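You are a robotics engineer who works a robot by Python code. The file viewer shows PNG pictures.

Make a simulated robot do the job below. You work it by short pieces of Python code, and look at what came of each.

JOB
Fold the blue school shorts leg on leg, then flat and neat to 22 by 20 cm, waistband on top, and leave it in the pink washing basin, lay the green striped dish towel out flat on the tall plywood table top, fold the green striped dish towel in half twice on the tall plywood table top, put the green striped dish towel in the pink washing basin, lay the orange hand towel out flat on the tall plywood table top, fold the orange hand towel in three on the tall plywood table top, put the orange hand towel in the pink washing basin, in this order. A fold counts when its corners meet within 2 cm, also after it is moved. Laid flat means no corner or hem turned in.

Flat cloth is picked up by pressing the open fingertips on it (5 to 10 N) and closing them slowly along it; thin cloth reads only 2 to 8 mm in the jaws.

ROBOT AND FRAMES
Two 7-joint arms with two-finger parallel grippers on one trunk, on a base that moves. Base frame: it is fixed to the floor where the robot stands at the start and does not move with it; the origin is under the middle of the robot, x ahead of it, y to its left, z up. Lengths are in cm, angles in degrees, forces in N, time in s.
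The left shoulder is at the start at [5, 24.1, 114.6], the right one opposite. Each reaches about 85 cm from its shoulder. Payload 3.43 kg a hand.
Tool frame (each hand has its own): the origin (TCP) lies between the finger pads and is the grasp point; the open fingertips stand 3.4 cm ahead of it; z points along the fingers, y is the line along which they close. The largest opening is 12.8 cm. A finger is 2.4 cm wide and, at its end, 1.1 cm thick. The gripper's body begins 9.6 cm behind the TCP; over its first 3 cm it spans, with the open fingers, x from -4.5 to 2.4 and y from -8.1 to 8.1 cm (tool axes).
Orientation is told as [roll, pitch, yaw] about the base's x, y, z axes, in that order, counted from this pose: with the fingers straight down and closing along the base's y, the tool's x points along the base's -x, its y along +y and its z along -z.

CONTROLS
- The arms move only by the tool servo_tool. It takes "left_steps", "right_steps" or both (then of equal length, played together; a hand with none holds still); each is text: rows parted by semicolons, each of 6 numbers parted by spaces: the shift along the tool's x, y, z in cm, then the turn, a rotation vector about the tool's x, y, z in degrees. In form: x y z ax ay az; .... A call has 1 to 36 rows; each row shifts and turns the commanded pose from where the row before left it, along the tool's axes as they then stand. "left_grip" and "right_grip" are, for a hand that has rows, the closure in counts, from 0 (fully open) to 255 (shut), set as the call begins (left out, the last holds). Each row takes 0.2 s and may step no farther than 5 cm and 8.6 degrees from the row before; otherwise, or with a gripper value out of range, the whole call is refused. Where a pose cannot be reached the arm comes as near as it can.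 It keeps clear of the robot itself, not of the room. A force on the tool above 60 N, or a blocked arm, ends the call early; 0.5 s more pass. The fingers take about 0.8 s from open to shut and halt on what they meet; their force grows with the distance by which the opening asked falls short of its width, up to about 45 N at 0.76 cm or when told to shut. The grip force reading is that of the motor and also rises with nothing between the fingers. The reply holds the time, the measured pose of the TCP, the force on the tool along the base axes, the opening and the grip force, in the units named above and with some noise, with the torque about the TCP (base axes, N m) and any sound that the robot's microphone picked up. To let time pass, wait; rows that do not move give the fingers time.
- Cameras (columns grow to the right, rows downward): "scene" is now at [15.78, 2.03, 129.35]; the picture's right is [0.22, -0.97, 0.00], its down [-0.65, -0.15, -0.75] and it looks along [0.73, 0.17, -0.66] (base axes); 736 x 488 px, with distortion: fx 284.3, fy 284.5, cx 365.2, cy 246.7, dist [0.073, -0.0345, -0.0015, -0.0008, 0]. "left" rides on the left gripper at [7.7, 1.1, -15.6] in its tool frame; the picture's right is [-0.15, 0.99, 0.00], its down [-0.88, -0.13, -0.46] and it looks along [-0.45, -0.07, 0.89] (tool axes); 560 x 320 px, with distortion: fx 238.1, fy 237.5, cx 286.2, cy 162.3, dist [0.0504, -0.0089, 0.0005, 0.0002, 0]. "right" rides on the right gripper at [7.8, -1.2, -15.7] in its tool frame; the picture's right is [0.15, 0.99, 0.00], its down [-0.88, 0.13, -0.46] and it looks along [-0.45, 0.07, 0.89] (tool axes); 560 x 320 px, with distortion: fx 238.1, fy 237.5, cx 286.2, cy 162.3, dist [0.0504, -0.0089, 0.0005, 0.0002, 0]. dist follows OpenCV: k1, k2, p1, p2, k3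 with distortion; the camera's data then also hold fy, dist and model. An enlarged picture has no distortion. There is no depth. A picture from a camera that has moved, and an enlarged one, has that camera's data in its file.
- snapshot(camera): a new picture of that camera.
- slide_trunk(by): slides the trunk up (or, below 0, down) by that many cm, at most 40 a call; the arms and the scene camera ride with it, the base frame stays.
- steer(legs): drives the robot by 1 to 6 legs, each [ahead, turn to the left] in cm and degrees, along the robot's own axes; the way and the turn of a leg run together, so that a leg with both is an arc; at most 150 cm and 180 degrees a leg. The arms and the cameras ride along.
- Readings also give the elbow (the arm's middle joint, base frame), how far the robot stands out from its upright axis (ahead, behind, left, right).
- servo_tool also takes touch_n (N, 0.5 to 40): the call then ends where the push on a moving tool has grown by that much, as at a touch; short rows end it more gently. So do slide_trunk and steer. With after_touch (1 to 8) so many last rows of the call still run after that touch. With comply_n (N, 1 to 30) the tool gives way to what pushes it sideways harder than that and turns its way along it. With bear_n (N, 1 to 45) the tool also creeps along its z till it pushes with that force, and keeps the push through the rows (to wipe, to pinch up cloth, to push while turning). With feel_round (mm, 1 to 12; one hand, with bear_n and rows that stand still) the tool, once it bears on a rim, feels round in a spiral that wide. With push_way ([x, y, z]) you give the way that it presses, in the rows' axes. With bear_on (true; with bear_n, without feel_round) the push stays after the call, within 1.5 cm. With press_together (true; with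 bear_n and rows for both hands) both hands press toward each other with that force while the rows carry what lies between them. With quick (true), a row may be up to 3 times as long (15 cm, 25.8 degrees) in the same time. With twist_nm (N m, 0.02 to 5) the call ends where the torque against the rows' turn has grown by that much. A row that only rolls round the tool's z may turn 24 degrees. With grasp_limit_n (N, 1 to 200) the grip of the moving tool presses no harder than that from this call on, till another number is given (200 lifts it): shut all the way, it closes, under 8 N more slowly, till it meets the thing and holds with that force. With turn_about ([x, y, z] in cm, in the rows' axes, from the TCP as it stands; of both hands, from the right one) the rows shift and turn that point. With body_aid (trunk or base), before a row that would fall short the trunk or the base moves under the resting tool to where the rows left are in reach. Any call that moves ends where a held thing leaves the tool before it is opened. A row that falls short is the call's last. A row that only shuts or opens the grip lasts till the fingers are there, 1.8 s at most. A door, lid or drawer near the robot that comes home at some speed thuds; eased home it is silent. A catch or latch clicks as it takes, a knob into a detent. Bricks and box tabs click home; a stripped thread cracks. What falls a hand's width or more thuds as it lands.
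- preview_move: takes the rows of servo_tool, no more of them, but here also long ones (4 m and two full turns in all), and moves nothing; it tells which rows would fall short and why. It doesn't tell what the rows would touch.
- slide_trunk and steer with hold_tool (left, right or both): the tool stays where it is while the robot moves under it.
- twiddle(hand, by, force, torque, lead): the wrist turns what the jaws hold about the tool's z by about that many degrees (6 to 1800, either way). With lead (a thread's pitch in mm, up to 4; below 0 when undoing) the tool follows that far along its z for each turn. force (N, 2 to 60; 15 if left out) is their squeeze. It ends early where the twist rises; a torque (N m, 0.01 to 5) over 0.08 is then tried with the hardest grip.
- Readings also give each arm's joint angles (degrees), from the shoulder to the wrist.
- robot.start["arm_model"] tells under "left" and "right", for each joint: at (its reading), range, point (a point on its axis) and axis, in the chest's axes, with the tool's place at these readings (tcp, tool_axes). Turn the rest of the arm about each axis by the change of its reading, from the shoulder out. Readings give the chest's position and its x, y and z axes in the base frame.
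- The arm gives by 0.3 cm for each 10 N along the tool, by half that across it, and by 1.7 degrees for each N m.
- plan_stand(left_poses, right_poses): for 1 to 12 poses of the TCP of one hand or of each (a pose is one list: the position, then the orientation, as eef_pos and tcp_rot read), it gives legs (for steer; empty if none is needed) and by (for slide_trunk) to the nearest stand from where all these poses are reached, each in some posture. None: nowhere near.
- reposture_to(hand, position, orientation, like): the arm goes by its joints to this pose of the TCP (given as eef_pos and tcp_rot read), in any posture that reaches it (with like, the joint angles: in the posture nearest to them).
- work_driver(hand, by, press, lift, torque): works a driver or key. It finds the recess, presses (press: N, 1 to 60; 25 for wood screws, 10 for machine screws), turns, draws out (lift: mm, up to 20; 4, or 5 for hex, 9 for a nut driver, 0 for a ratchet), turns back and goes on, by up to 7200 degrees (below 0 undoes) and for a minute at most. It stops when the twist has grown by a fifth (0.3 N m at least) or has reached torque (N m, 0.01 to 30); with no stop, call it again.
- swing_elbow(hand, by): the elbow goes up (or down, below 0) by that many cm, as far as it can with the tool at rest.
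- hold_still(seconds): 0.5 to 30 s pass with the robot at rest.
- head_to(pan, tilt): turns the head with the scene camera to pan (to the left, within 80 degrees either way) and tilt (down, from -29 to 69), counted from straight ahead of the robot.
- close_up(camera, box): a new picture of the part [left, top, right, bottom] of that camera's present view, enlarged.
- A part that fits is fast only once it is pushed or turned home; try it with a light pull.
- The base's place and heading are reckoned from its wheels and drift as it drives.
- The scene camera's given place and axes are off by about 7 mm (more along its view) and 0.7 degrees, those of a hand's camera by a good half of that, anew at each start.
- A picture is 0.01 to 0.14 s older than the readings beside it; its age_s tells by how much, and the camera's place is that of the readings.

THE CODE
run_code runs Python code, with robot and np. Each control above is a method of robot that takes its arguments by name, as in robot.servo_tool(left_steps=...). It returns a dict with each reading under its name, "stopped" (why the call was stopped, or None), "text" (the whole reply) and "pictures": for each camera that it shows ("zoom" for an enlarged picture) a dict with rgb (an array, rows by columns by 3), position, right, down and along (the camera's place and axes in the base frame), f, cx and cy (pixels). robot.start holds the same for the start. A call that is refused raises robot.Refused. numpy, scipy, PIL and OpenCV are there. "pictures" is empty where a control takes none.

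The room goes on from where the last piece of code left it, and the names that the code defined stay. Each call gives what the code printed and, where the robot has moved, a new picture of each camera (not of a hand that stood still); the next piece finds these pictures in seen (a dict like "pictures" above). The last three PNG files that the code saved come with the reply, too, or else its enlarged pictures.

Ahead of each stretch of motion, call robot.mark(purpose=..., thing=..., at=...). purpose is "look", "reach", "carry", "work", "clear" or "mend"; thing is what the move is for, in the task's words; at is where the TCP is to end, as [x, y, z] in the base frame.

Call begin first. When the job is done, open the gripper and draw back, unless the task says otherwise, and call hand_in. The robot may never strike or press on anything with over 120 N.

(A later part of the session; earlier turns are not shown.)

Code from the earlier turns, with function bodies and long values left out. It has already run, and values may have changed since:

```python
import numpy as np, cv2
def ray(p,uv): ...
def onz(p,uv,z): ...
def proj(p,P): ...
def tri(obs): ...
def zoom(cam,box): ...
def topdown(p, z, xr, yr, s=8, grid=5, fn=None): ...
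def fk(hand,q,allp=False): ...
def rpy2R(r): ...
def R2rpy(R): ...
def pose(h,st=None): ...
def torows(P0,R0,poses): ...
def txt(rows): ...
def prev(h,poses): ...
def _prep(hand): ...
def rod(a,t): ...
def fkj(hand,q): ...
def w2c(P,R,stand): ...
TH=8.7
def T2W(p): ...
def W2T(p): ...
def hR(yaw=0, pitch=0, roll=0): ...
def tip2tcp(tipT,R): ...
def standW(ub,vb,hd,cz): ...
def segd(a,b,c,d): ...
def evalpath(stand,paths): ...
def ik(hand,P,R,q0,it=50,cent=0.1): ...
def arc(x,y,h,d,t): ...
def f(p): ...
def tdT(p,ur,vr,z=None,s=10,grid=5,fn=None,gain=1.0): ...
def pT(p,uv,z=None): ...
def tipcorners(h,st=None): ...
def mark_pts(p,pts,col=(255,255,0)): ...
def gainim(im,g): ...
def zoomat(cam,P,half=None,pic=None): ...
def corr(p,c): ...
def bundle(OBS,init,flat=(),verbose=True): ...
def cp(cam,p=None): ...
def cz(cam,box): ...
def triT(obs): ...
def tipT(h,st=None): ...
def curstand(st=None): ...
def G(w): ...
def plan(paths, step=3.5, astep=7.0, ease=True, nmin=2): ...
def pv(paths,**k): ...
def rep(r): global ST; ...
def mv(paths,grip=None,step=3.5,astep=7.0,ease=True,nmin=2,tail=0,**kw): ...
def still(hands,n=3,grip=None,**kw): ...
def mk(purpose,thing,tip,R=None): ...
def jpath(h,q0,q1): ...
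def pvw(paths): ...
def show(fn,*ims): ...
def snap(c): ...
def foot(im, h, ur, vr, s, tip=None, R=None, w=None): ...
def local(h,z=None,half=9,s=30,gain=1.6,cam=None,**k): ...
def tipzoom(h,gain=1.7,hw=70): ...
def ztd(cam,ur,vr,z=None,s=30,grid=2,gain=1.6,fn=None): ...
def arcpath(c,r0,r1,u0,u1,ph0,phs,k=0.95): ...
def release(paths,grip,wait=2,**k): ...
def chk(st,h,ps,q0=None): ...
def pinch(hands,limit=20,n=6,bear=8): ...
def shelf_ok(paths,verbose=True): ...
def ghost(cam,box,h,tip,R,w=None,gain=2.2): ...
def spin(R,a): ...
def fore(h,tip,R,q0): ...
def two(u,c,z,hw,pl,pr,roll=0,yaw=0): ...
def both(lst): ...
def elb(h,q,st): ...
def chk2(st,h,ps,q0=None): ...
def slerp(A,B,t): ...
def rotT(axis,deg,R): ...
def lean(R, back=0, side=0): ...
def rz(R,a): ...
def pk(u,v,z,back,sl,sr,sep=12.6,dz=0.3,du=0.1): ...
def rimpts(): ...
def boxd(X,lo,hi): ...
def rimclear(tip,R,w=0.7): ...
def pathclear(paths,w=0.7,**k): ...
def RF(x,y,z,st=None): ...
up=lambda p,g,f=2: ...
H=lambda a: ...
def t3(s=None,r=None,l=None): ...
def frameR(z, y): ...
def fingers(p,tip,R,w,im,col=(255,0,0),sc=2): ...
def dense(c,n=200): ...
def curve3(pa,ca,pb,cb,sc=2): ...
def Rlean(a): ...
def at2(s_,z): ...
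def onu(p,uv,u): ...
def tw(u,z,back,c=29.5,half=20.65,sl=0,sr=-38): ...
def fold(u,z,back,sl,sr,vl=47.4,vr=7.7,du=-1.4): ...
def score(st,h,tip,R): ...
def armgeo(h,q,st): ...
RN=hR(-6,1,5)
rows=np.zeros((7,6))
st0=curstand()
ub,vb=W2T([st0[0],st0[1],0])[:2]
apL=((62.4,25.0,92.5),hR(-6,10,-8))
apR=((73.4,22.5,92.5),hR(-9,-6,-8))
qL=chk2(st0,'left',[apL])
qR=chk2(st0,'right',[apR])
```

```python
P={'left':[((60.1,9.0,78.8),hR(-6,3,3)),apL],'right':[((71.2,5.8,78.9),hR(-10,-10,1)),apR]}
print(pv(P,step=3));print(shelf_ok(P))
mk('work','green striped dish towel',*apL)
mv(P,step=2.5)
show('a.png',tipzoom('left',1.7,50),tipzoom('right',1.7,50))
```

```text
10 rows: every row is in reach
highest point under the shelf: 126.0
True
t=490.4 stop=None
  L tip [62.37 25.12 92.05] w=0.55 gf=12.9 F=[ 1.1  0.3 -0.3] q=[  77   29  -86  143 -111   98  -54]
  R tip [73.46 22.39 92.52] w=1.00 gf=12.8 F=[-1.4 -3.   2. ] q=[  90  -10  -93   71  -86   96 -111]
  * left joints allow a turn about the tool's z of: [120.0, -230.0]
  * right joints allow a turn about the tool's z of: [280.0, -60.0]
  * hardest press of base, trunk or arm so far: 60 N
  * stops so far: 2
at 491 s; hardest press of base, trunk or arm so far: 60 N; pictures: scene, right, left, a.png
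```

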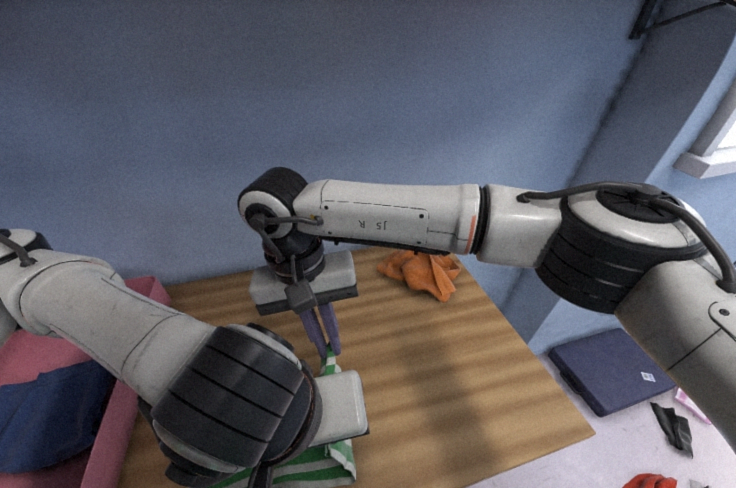

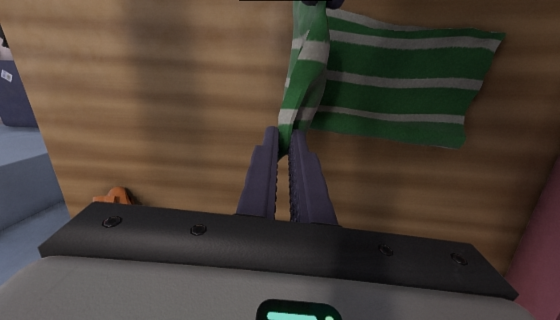

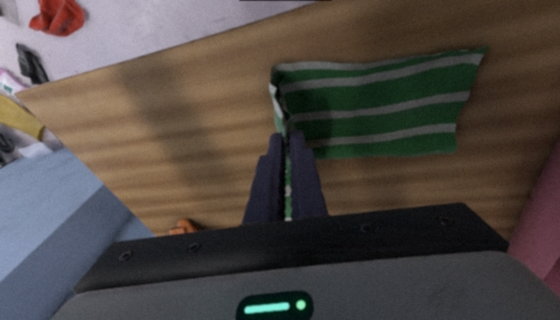

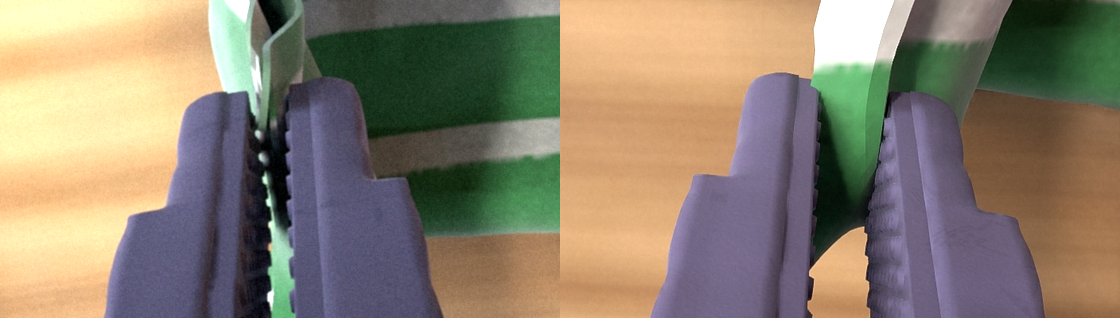

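```python
a=ztd('left',(56,84),(20,54),z=76.2,s=24,gain=1.9)
b=ztd('right',(56,84),(20,54),z=76.2,s=24,gain=1.9)
show('a.png',a);show('b.png',b)
show('c.png',gainim(zoom('right',[255,0,345,150])['rgb'],1.8),gainim(zoom('left',[250,55,330,150])['rgb'],2.0))
```

```text
at 491 s; hardest press of base, trunk or arm so far: 60 N; pictures: a.png, b.png, c.png
```

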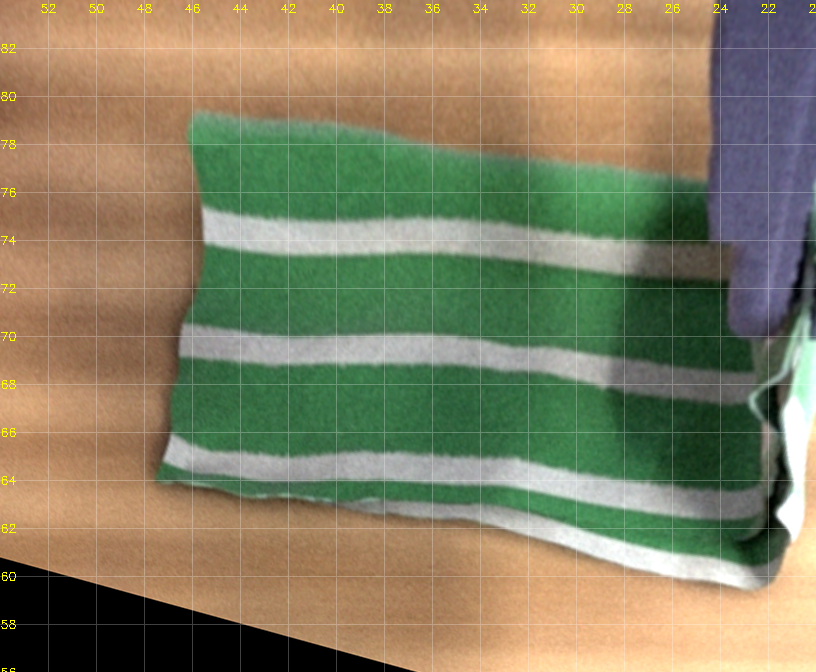

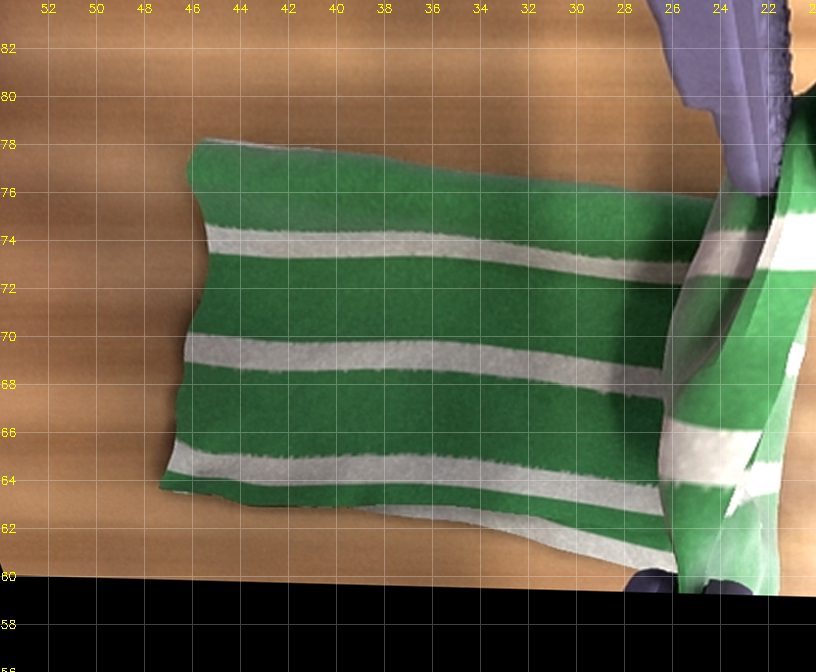

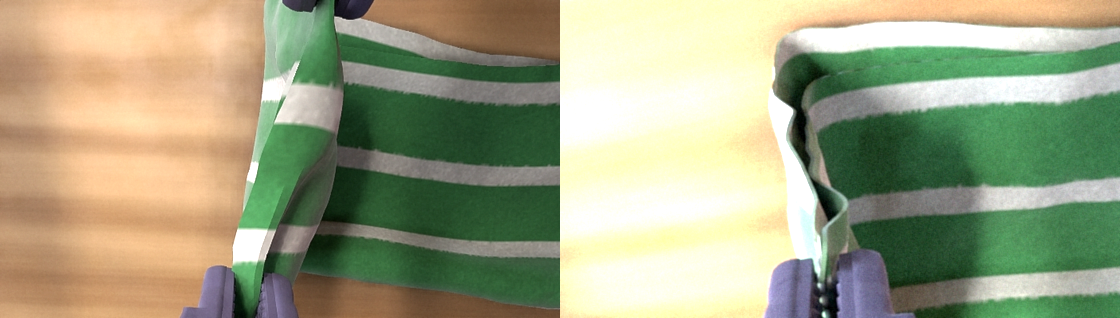

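```python
hd=curstand()[2]-TH;print(hd)
mk('work','green striped dish towel',*apL)
rep(robot.steer(legs=[[0,25-hd]],hold_tool='both'))
print(curstand(),curstand()[2]-TH)
a=ztd('left',(56,84),(20,54),z=76.3,s=22,gain=1.9)
b=ztd('right',(56,84),(20,54),z=76.3,s=22,gain=1.9)
show('a.png',a,b)
```

```text
-21.29779156316289
t=497.7 stop=None
  L tip [62.37 25.03 92.08] w=0.55 gf=12.6 F=[ 0.1  1.2 -1.2] q=[  80   -9  -88  110 -108   88  -94]
  R tip [73.44 22.4  92.51] w=1.00 gf=12.0 F=[-0.2 -0.3  1.7] q=[ 90  54 -94 122 -84  94 -78]
  * hardest press of base, trunk or arm so far: 60 N
  * stops so far: 2
(28.82, 33.43, np.float64(33.6630524606756), 120.71) 24.963052460675602
at 498 s; hardest press of base, trunk or arm so far: 60 N; pictures: scene, a.png
```

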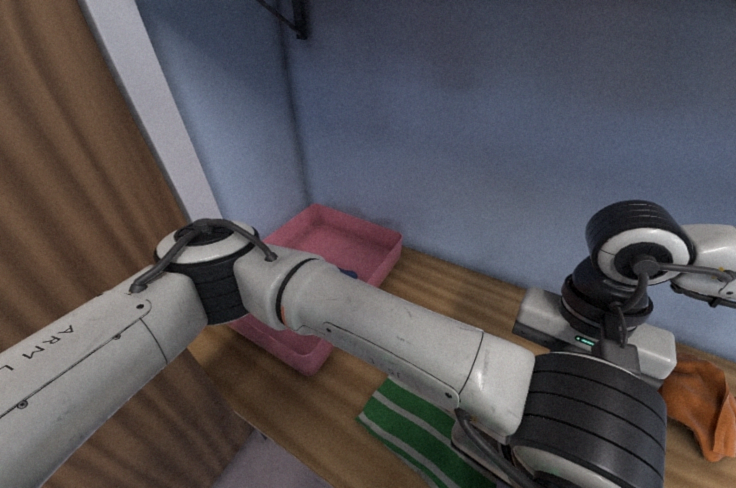

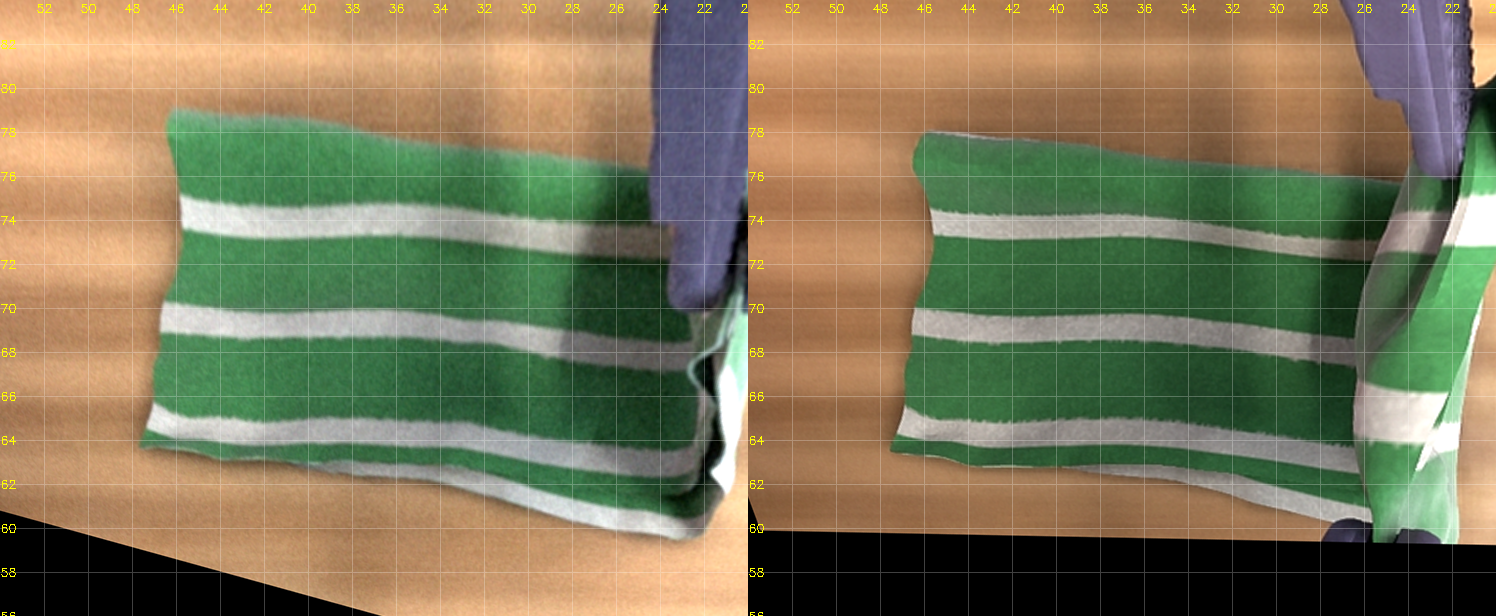

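```python
EL=((65.2,44.0,78.8),hR(-6,20,-30));ER=((76.2,42.7,79.1),hR(-7,0,-24))
P={'left':[((63.9,35.5,87.3),hR(-6,16,-19)),EL],'right':[((74.9,33.6,87.6),hR(-8,-3,-16)),ER]}
print(pv(P,step=2.5));print(shelf_ok(P));print(pathclear(P))
mk('work','green striped dish towel',*EL)
mv(P,step=2.2)
show('a.png',local('left',half=9,s=36,gain=1.8),local('right',half=9,s=36,gain=1.8))
show('b.png',tipzoom('left',1.7,60),tipzoom('right',1.7,60))
```

```text
11 rows: every row is in reach
highest point under the shelf: 127.8
True
{'left': [np.float64(30.2), np.float64(26.7), np.float64(23.1), np.float64(19.6), np.float64(16.1), np.float64(12.5), np.float64(8.8), np.float64(5.1), np.float64(3.2)], 'right': [np.float64(32.1), np.float64(28.5), np.float64(25.0), np.float64(21.5), np.float64(18.1), np.float64(14.5), np.float64(10.9), np.float64(7.1), np.float64(5.2)]}
t=501.0 stop=None
  L tip [65.24 44.05 78.75] w=0.53 gf=11.2 F=[-0.9  0.2 -0.7] q=[  61   43  -96  113 -107   42 -148]
  R tip [76.17 42.72 79.07] w=0.97 gf=11.6 F=[ 0.3 -2.3  1.7] q=[  77   -4 -104   55  -93   96  -87]
  * left joints allow a turn about the tool's z of: [80.0, -360.0]
  * right joints allow a turn about the tool's z of: [260.0, -80.0]
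  * hardest press of base, trunk or arm so far: 60 N
  * stops so far: 2
at 501 s; hardest press of base, trunk or arm so far: 60 N; pictures: scene, right, left, a.png, b.png
```

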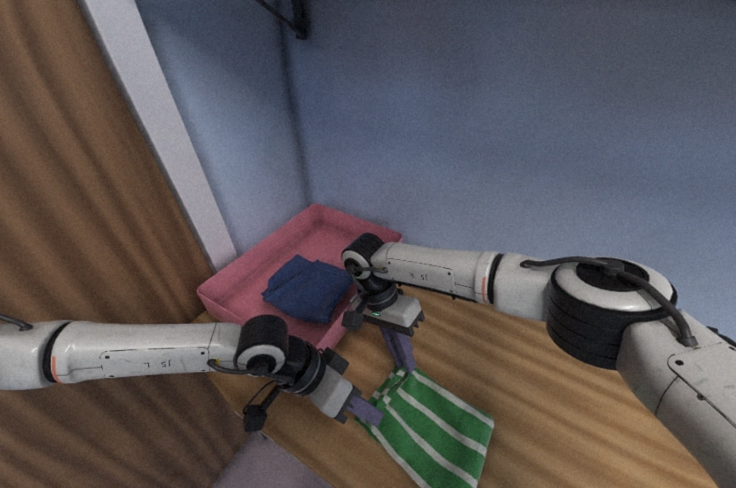

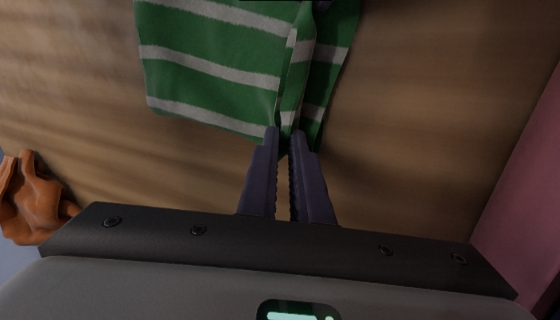

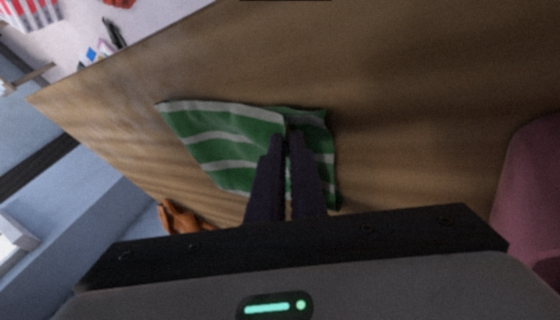

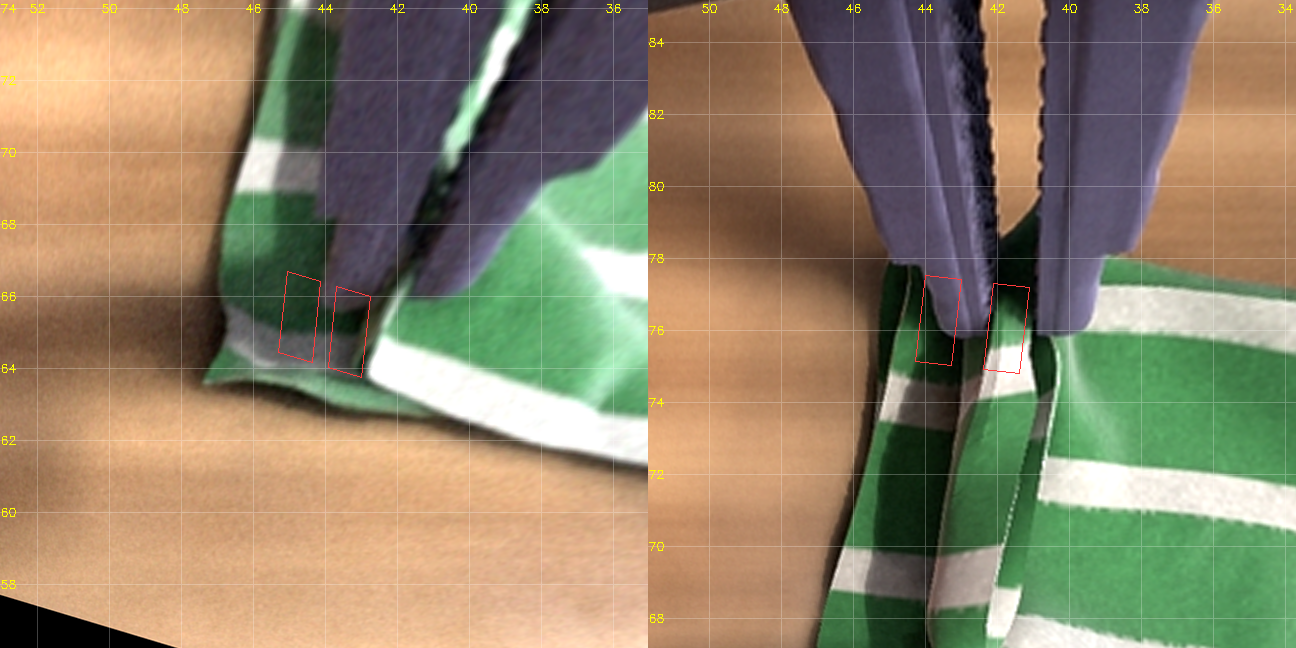

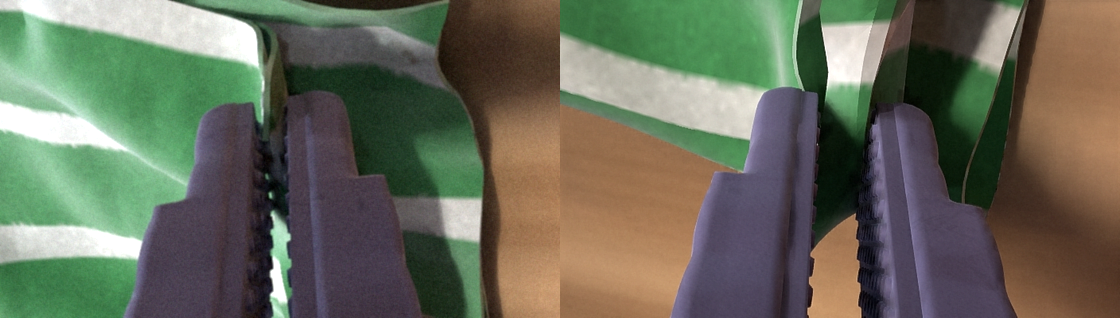

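```python
show('a.png',gainim(zoom('scene',[345,355,445,445])['rgb'],1.8))
show('b.png',ztd('scene',(56,84),(20,54),z=76.5,s=24,gain=1.7))
show('c.png',gainim(zoom('right',[240,0,370,75])['rgb'],2.0),gainim(zoom('right',[240,60,370,160])['rgb'],2.0))
```

```text
at 501 s; hardest press of base, trunk or arm so far: 60 N; pictures: a.png, b.png, c.png
```

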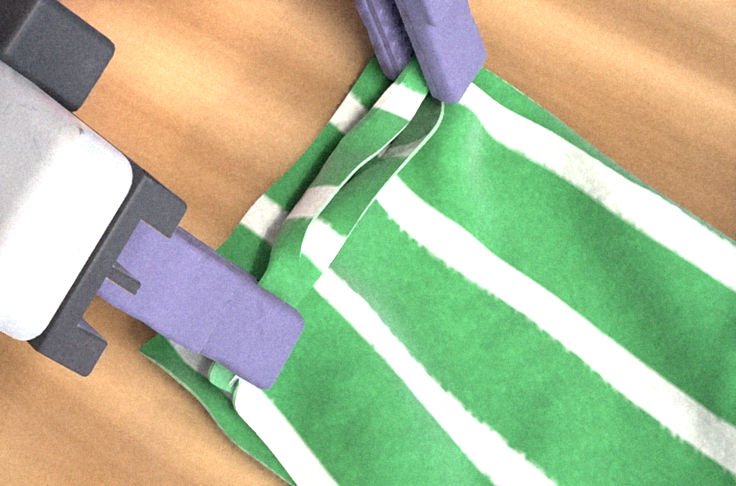

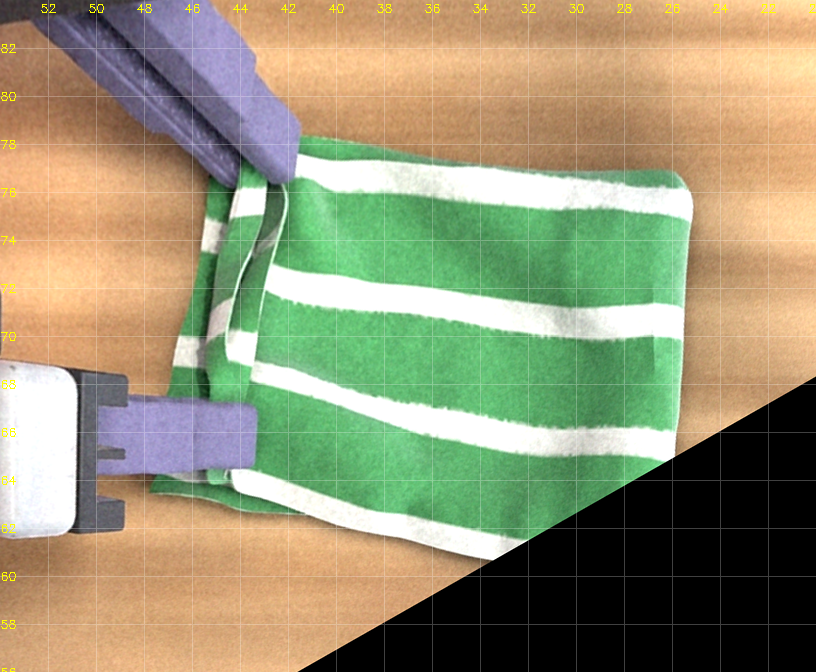

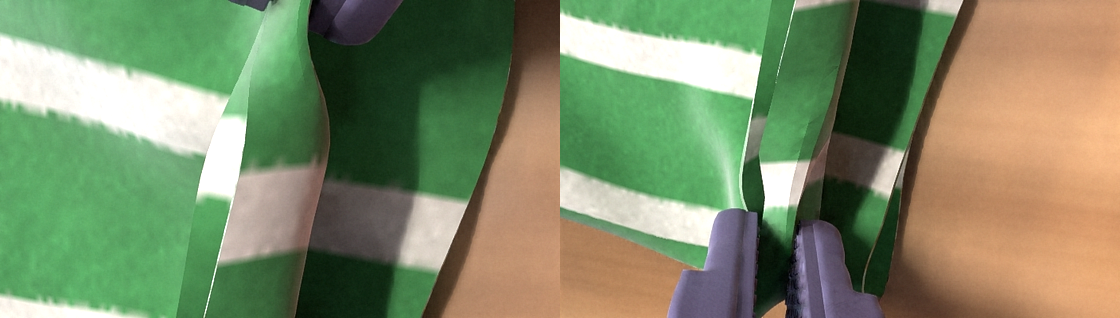

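```python
mk('work','green striped dish towel',(65.2,45.0,78.3),hR(-6,14,-10))
mv({'left':[((65.15,44.4,78.0),hR(-6,20,-30))],'right':[((76.2,43.0,78.3),hR(-7,0,-24))]},step=1)
release({'left':[((65.15,44.9,78.5),hR(-6,14,-10))],'right':[((76.2,43.5,78.6),hR(-7,-2,-6))]},{'left':3.6,'right':4.0},wait=1,step=1.0,astep=6)
show('a.png',gainim(zoom('scene',[345,355,445,445])['rgb'],1.8))
show('b.png',tipzoom('left',1.7,60),tipzoom('right',1.7,60))
show('c.png',local('left',half=9,s=36,gain=1.8),local('right',half=9,s=36,gain=1.8))
```

```text
t=501.9 stop=None
  L tip [65.1  44.36 78.01] w=0.53 gf=12.0 F=[-1.1 -0.4 -0.4] q=[  60   43  -96  112 -106   41 -150]
  R tip [76.24 43.04 78.32] w=0.97 gf=11.5 F=[1.3 0.5 2.4] q=[  76   -5 -104   52  -93   95  -88]
  * left joints allow a turn about the tool's z of: [20.0, -360.0]
  * right joints allow a turn about the tool's z of: [260.0, -80.0]
  * hardest press of base, trunk or arm so far: 60 N
  * stops so far: 2
t=504.0 stop=None
  L tip [65.11 44.86 78.49] w=3.62 gf=0.3 F=[-1.   1.5 -0.6] q=[  66   31  -98  117 -125   66 -121]
  R tip [76.11 43.52 78.65] w=3.98 gf=0.2 F=[ 1.1 -2.4  1. ] q=[  77   12 -100   79  -97   81  -80]
  * left joints allow a turn about the tool's z of: [90.0, -340.0]
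  * right joints allow a turn about the tool's z of: [250.0, -90.0]
  * hardest press of base, trunk or arm so far: 60 N
  * stops so far: 2
at 504 s; hardest press of base, trunk or arm so far: 60 N; pictures: scene, right, left, a.png, b.png, c.png
```

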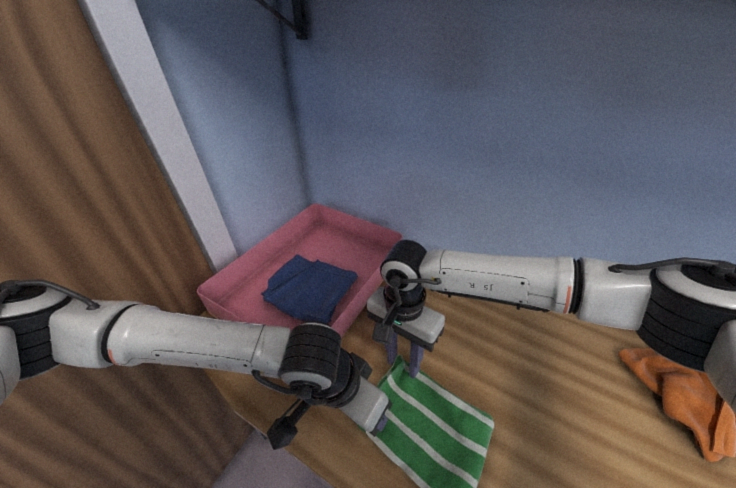

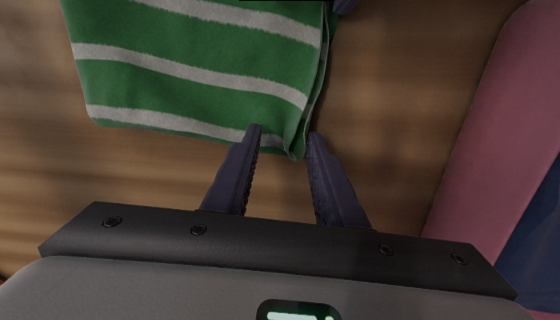

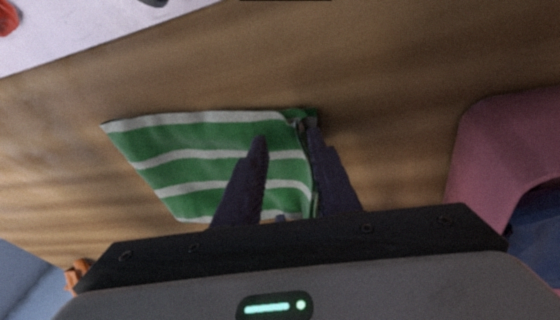

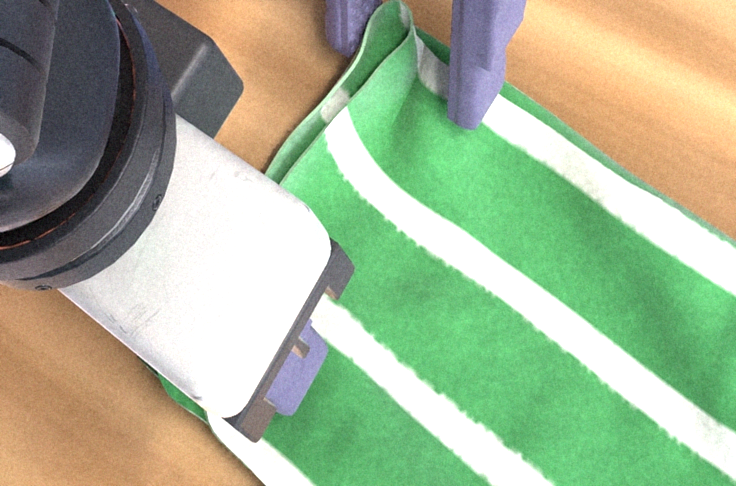

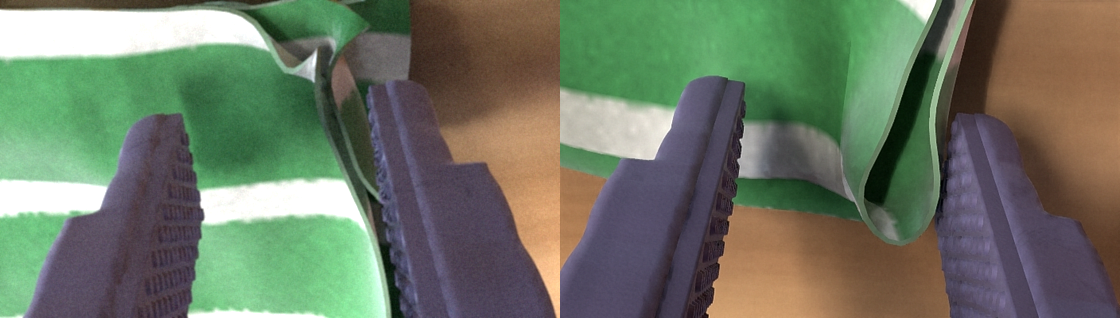

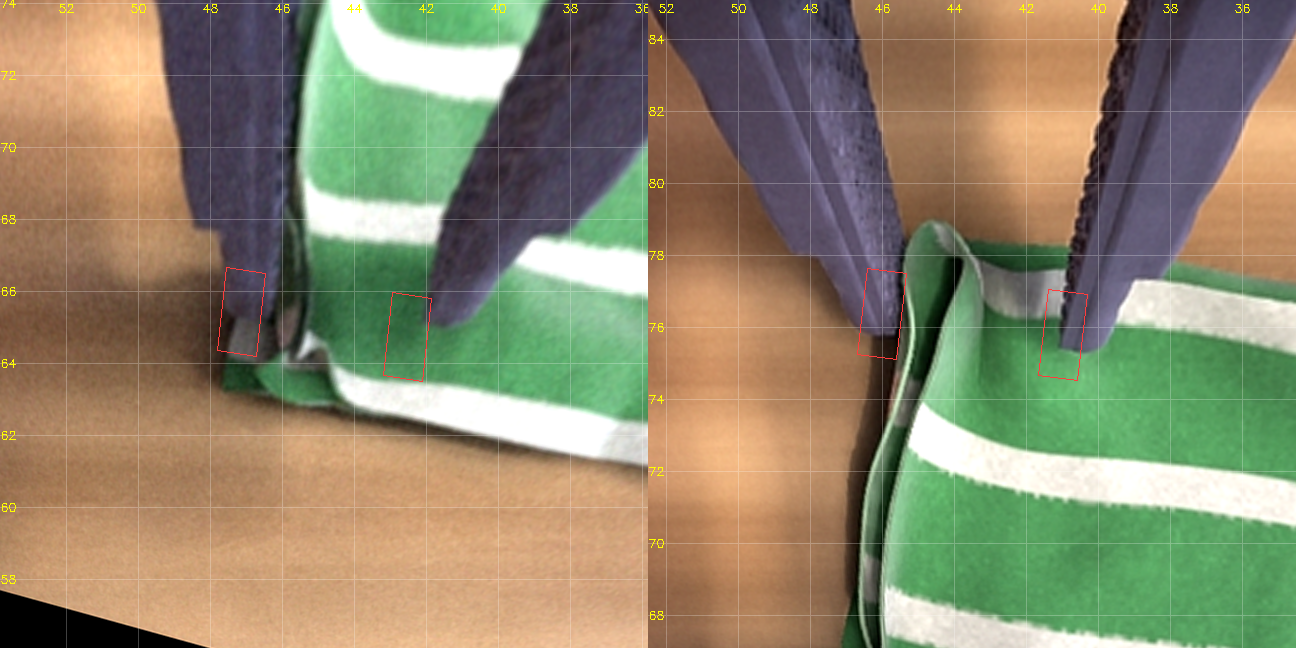

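```python
RL=hR(-6,5,4);RR=hR(-7,-7,4)
P={'left':[((64.6,45.5,77.55),RL),((64.7,48.5,77.2),RL)],'right':[((76.4,44.0,77.95),RR),((76.6,47.1,77.5),RR)]}
print(pv(P,step=1.2));print(pathclear(P,w=4))
mk('work','green striped dish towel',(64.7,48.5,76.8),RL)
mv(P,step=1.2,astep=5)
show('a.png',tipzoom('left',1.7,70),tipzoom('right',1.7,70))
show('b.png',gainim(zoom('scene',[345,355,445,445])['rgb'],1.8))
show('c.png',local('left',half=9,s=36,gain=1.8),local('right',half=9,s=36,gain=1.8))
```

```text
6 rows: every row is in reach
{'left': [np.float64(8.2), np.float64(9.1), np.float64(9.8), np.float64(8.6), np.float64(6.9)], 'right': [np.float64(9.6), np.float64(10.3), np.float64(10.9), np.float64(9.7), np.float64(7.9)]}
t=505.8 stop=None
  L tip [64.7  48.53 77.26] w=3.62 gf=0.2 F=[-2.2  0.2  0.1] q=[  70   22 -101  110 -121   81 -118]
  R tip [76.66 47.04 77.44] w=3.98 gf=0.4 F=[ 0.3 -3.3 -1.7] q=[ 73  15 -96  76 -96  72 -86]
  * left joints allow a turn about the tool's z of: [60.0, -330.0]
  * right joints allow a turn about the tool's z of: [260.0, -80.0]
  * hardest press of base, trunk or arm so far: 60 N
  * stops so far: 2
at 506 s; hardest press of base, trunk or arm so far: 60 N; pictures: scene, right, left, a.png, b.png, c.png
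```

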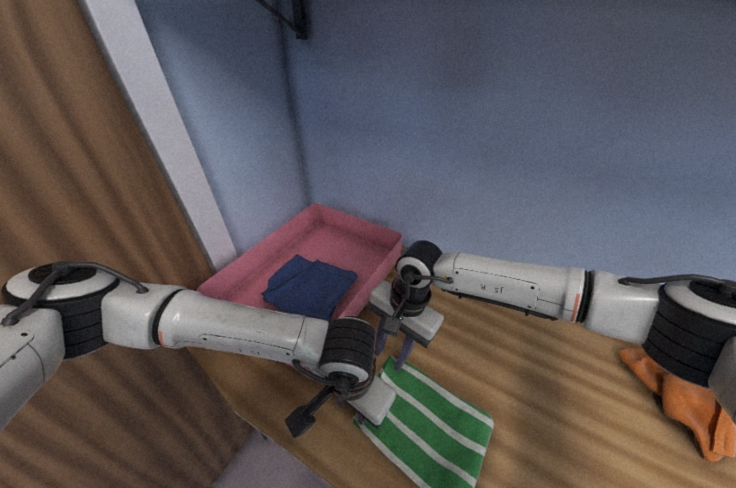

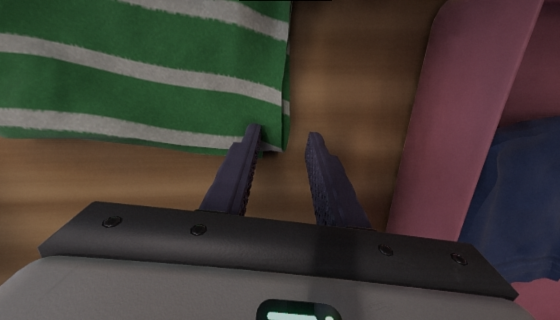

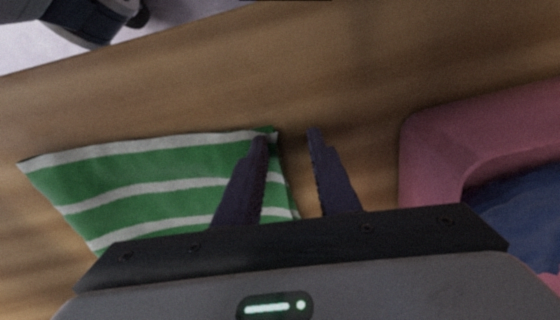

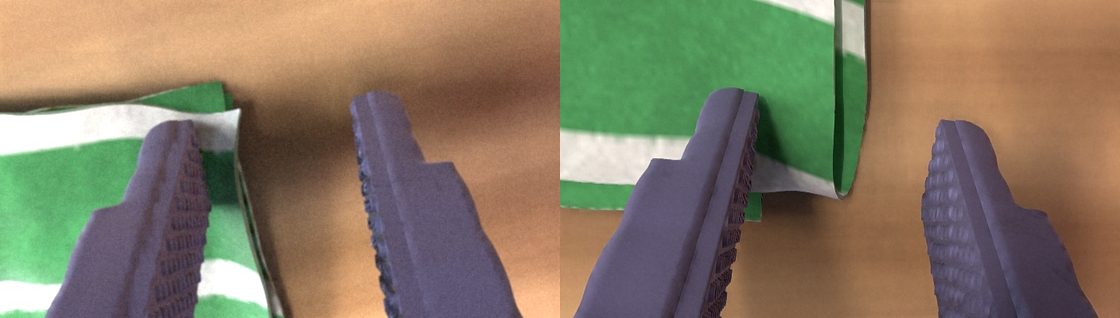

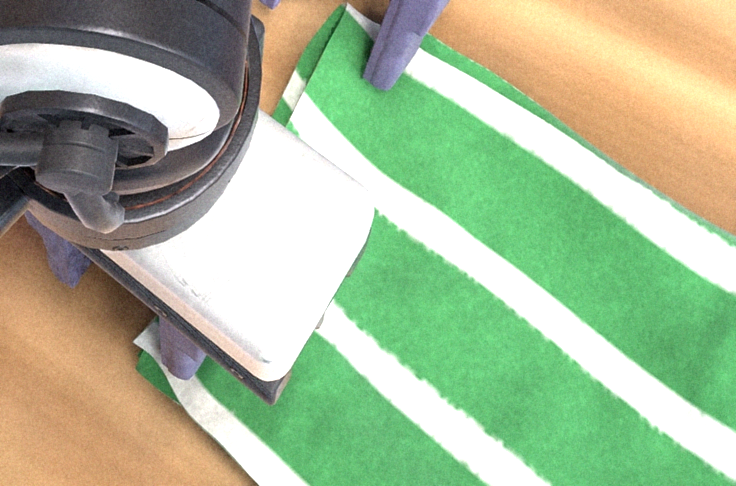

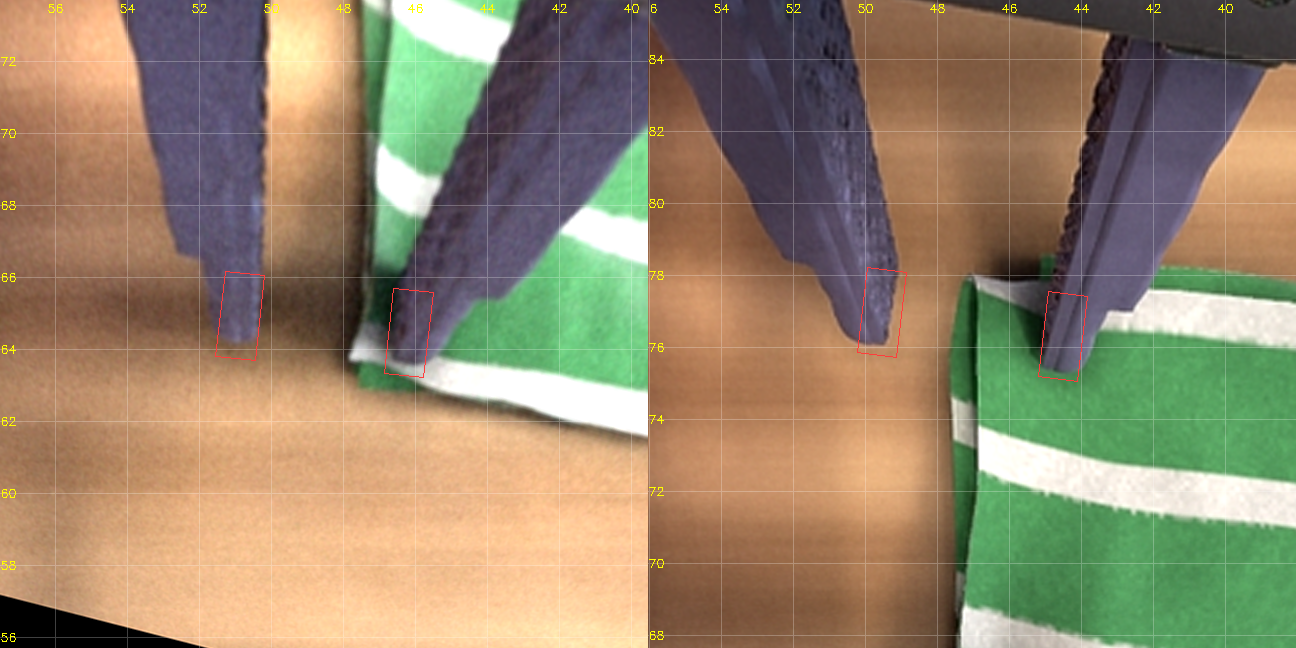

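```python
mk('work','green striped dish towel',(64.7,48.6,76.6),RL)
mv({'left':[((64.7,48.7,76.7),RL)],'right':[((76.66,47.3,76.8),RR)]},step=0.5,ease=False)
still(['left','right'],n=4,bear_n=5)
RR2=hR(-7,-7,0)
P={'right':[((76.6,46.5,79.3),RR),((75.6,38,80.6),RR2),((74.6,29.5,80.0),RR2)]}
print(pv(P))
mk('work','green striped dish towel',(74.6,29.5,80.0),RR2)
mv(P,grip={'right':1.5},step=3)
show('a.png',ztd('scene',(56,84),(20,54),z=76.8,s=24,gain=1.7))
show('b.png',ztd('right',(60,84),(20,52),z=76.8,s=24,gain=1.7))
show('c.png',tipzoom('left',1.7,70),tipzoom('right',1.7,70))
```

```text
t=506.7 stop=None
  L tip [64.73 48.68 76.74] w=3.62 gf=0.2 F=[-1.7 -1.1  1.9] q=[  70   22 -101  109 -121   80 -118]
  R tip [76.66 47.33 76.81] w=3.98 gf=0.4 F=[ 0.6 -3.6  0.4] q=[ 73  14 -97  75 -97  71 -86]
  * left joints allow a turn about the tool's z of: [60.0, -330.0]
  * right joints allow a turn about the tool's z of: [260.0, -80.0]
  * hardest press of base, trunk or arm so far: 60 N
  * stops so far: 2
t=507.6 stop=None
  L tip [64.73 48.64 76.69] w=3.60 gf=0.1 F=[-1.3 -0.   4.4] q=[  69   22 -101  109 -121   80 -118]
  R tip [76.64 47.37 76.67] w=3.98 gf=0.7 F=[ 0.2 -4.2  4.5] q=[ 73  14 -97  75 -97  71 -86]
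  * left joints allow a turn about the tool's z of: [60.0, -330.0]
  * right joints allow a turn about the tool's z of: [260.0, -80.0]
  * hardest press of base, trunk or arm so far: 60 N
  * stops so far: 2
7 rows: every row is in reach
t=509.6 stop=None
  L tip [64.73 48.65 76.69] w=3.60 gf=0.0 F=[-1.5 -0.5  4.6] q=[  69   22 -101  109 -121   80 -118]
  R tip [74.47 29.47 79.67] w=1.48 gf=0.0 F=[ 0.1 -1.4  1.5] q=[  75   45  -99  110 -100   74  -81]
  * right joints allow a turn about the tool's z of: [260.0, -90.0]
  * hardest press of base, trunk or arm so far: 60 N
  * stops so far: 2
at 510 s; hardest press of base, trunk or arm so far: 60 N; pictures: scene, right, left, a.png, b.png, c.png
```

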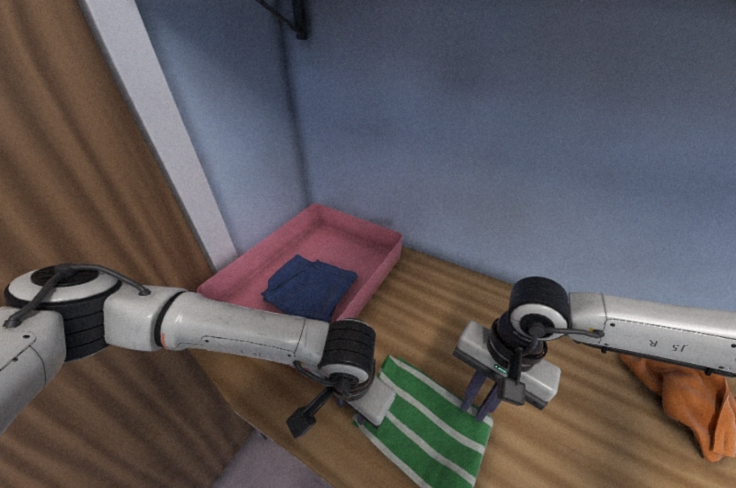

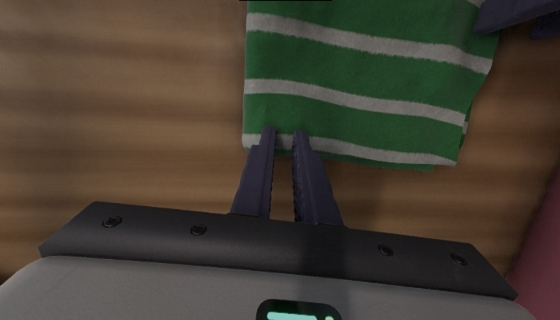

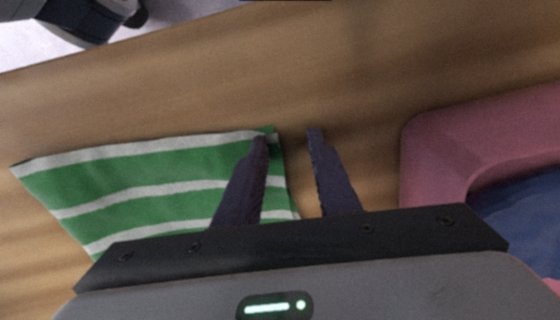

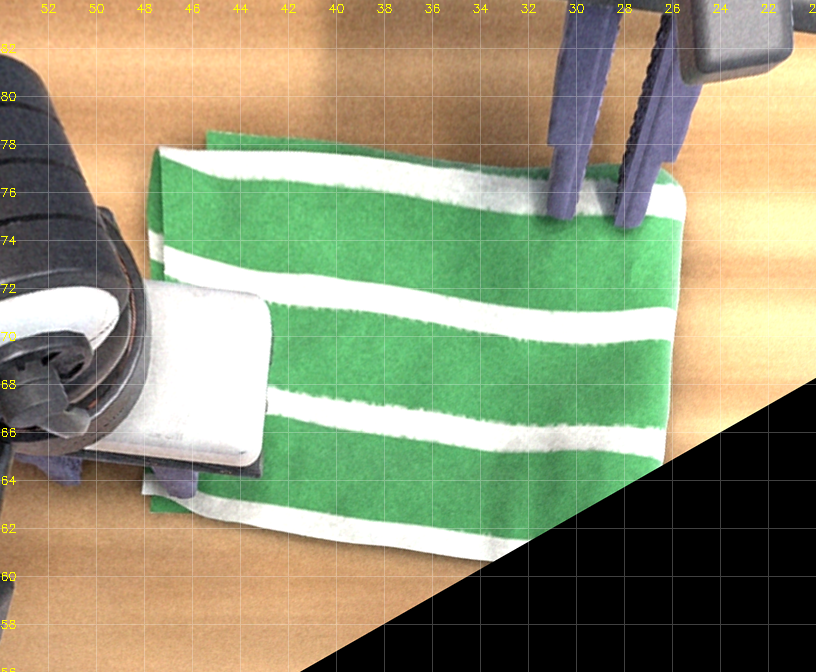

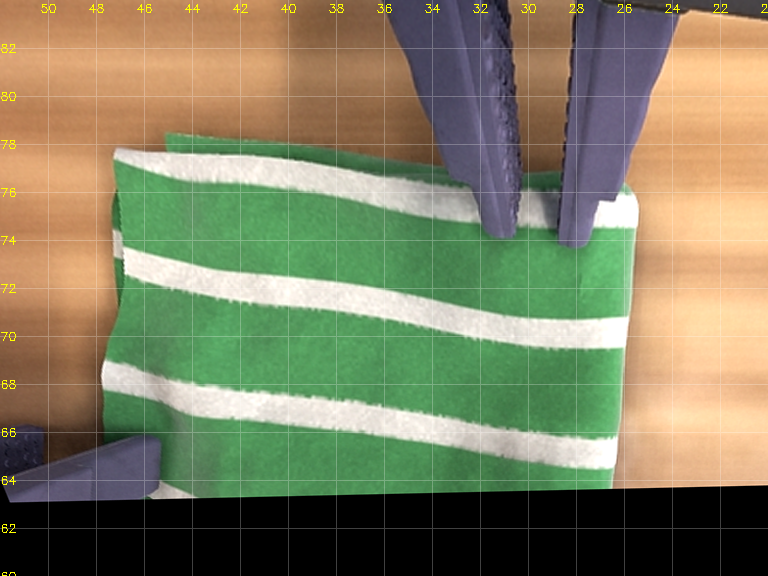

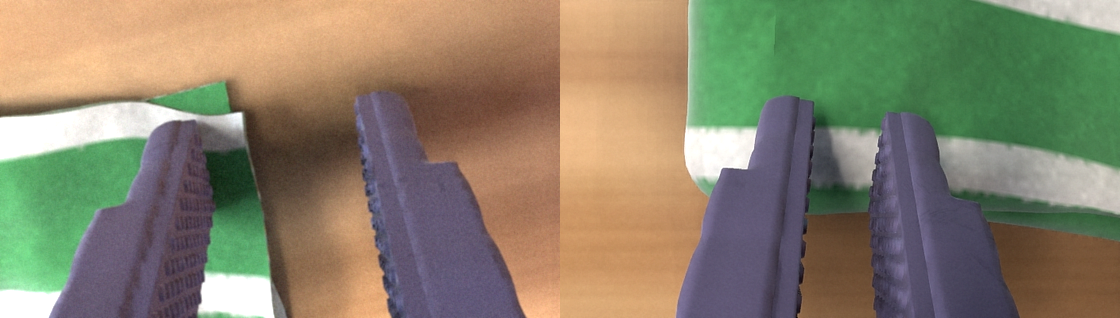

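```python
RR2=hR(-7,-3,0)
mk('work','green striped dish towel',(74.5,27.6,76.9),RR2)
mv({'right':[((74.6,29.8,77.6),RR2),((74.6,29.7,76.95),RR2),((74.5,27.6,76.9),RR2)]},step=0.9)
show('a.png',ztd('scene',(56,84),(20,54),z=76.8,s=24,gain=1.7))
show('b.png',ztd('right',(60,84),(20,52),z=76.8,s=24,gain=1.7))
```

```text
t=511.4 stop=None
  L tip [64.74 48.64 76.69] w=3.60 gf=0.0 F=[-1.2 -0.8  4.4] q=[  69   22 -101  109 -121   80 -118]
  R tip [74.48 27.61 76.99] w=1.48 gf=0.1 F=[-0.6  0.3  1.5] q=[  73   46 -102  112 -107   72  -79]
  * right joints allow a turn about the tool's z of: [260.0, -90.0]
  * hardest press of base, trunk or arm so far: 60 N
  * stops so far: 2
at 511 s; hardest press of base, trunk or arm so far: 60 N; pictures: scene, right, a.png, b.png
```

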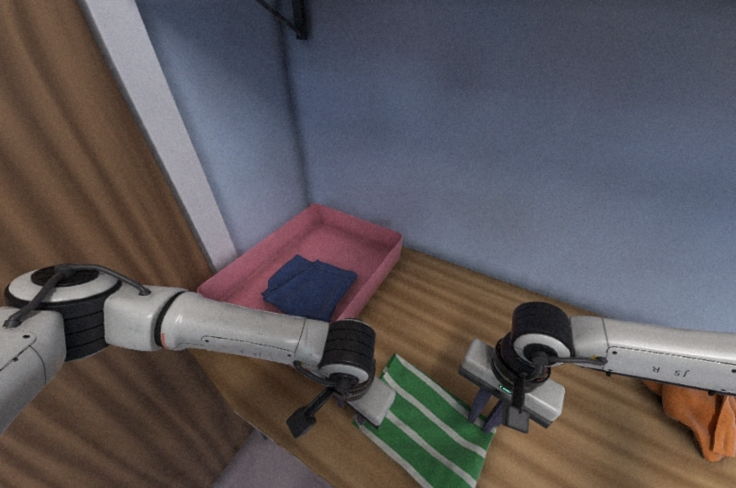

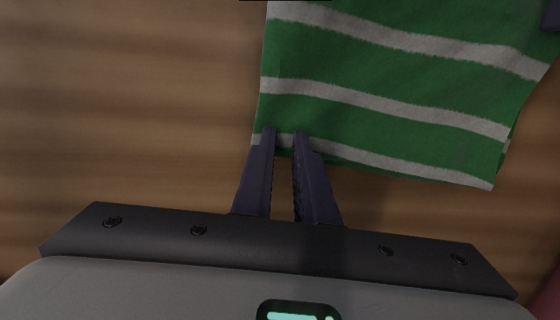

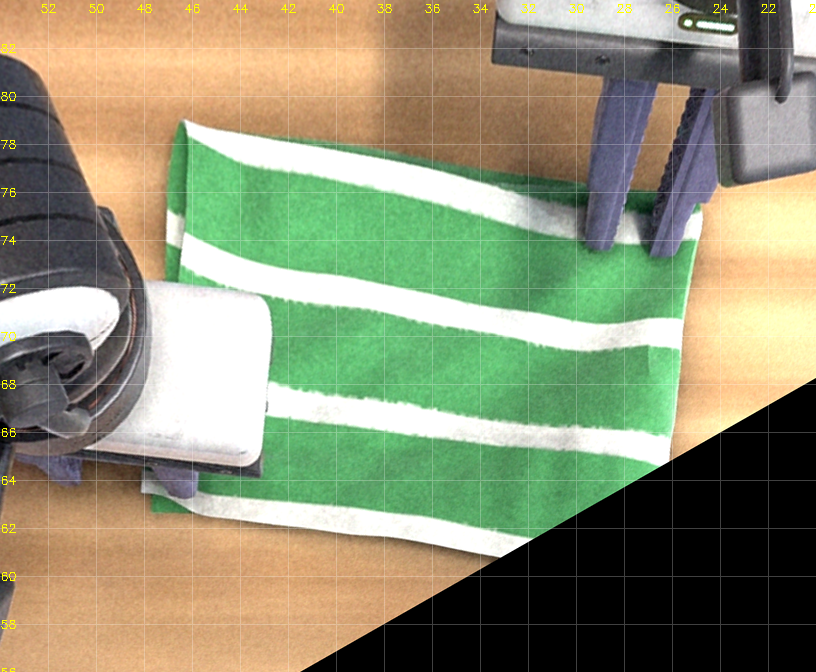

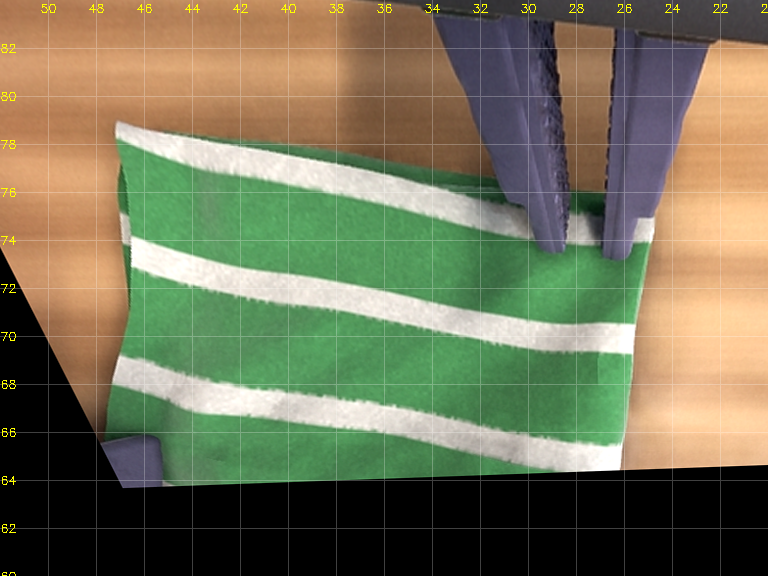

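```python
zs=cz('scene',[375,345,425,378]);zr=cz('right',[450,140,540,200])
show('a.png',gainim(zs['rgb'],1.7),gainim(zr['rgb'],1.9))
print(zs['rgb'].shape,zr['rgb'].shape)
```

```text
(486, 736, 3) (318, 560, 3)
at 511 s; hardest press of base, trunk or arm so far: 60 N; pictures: a.png
```

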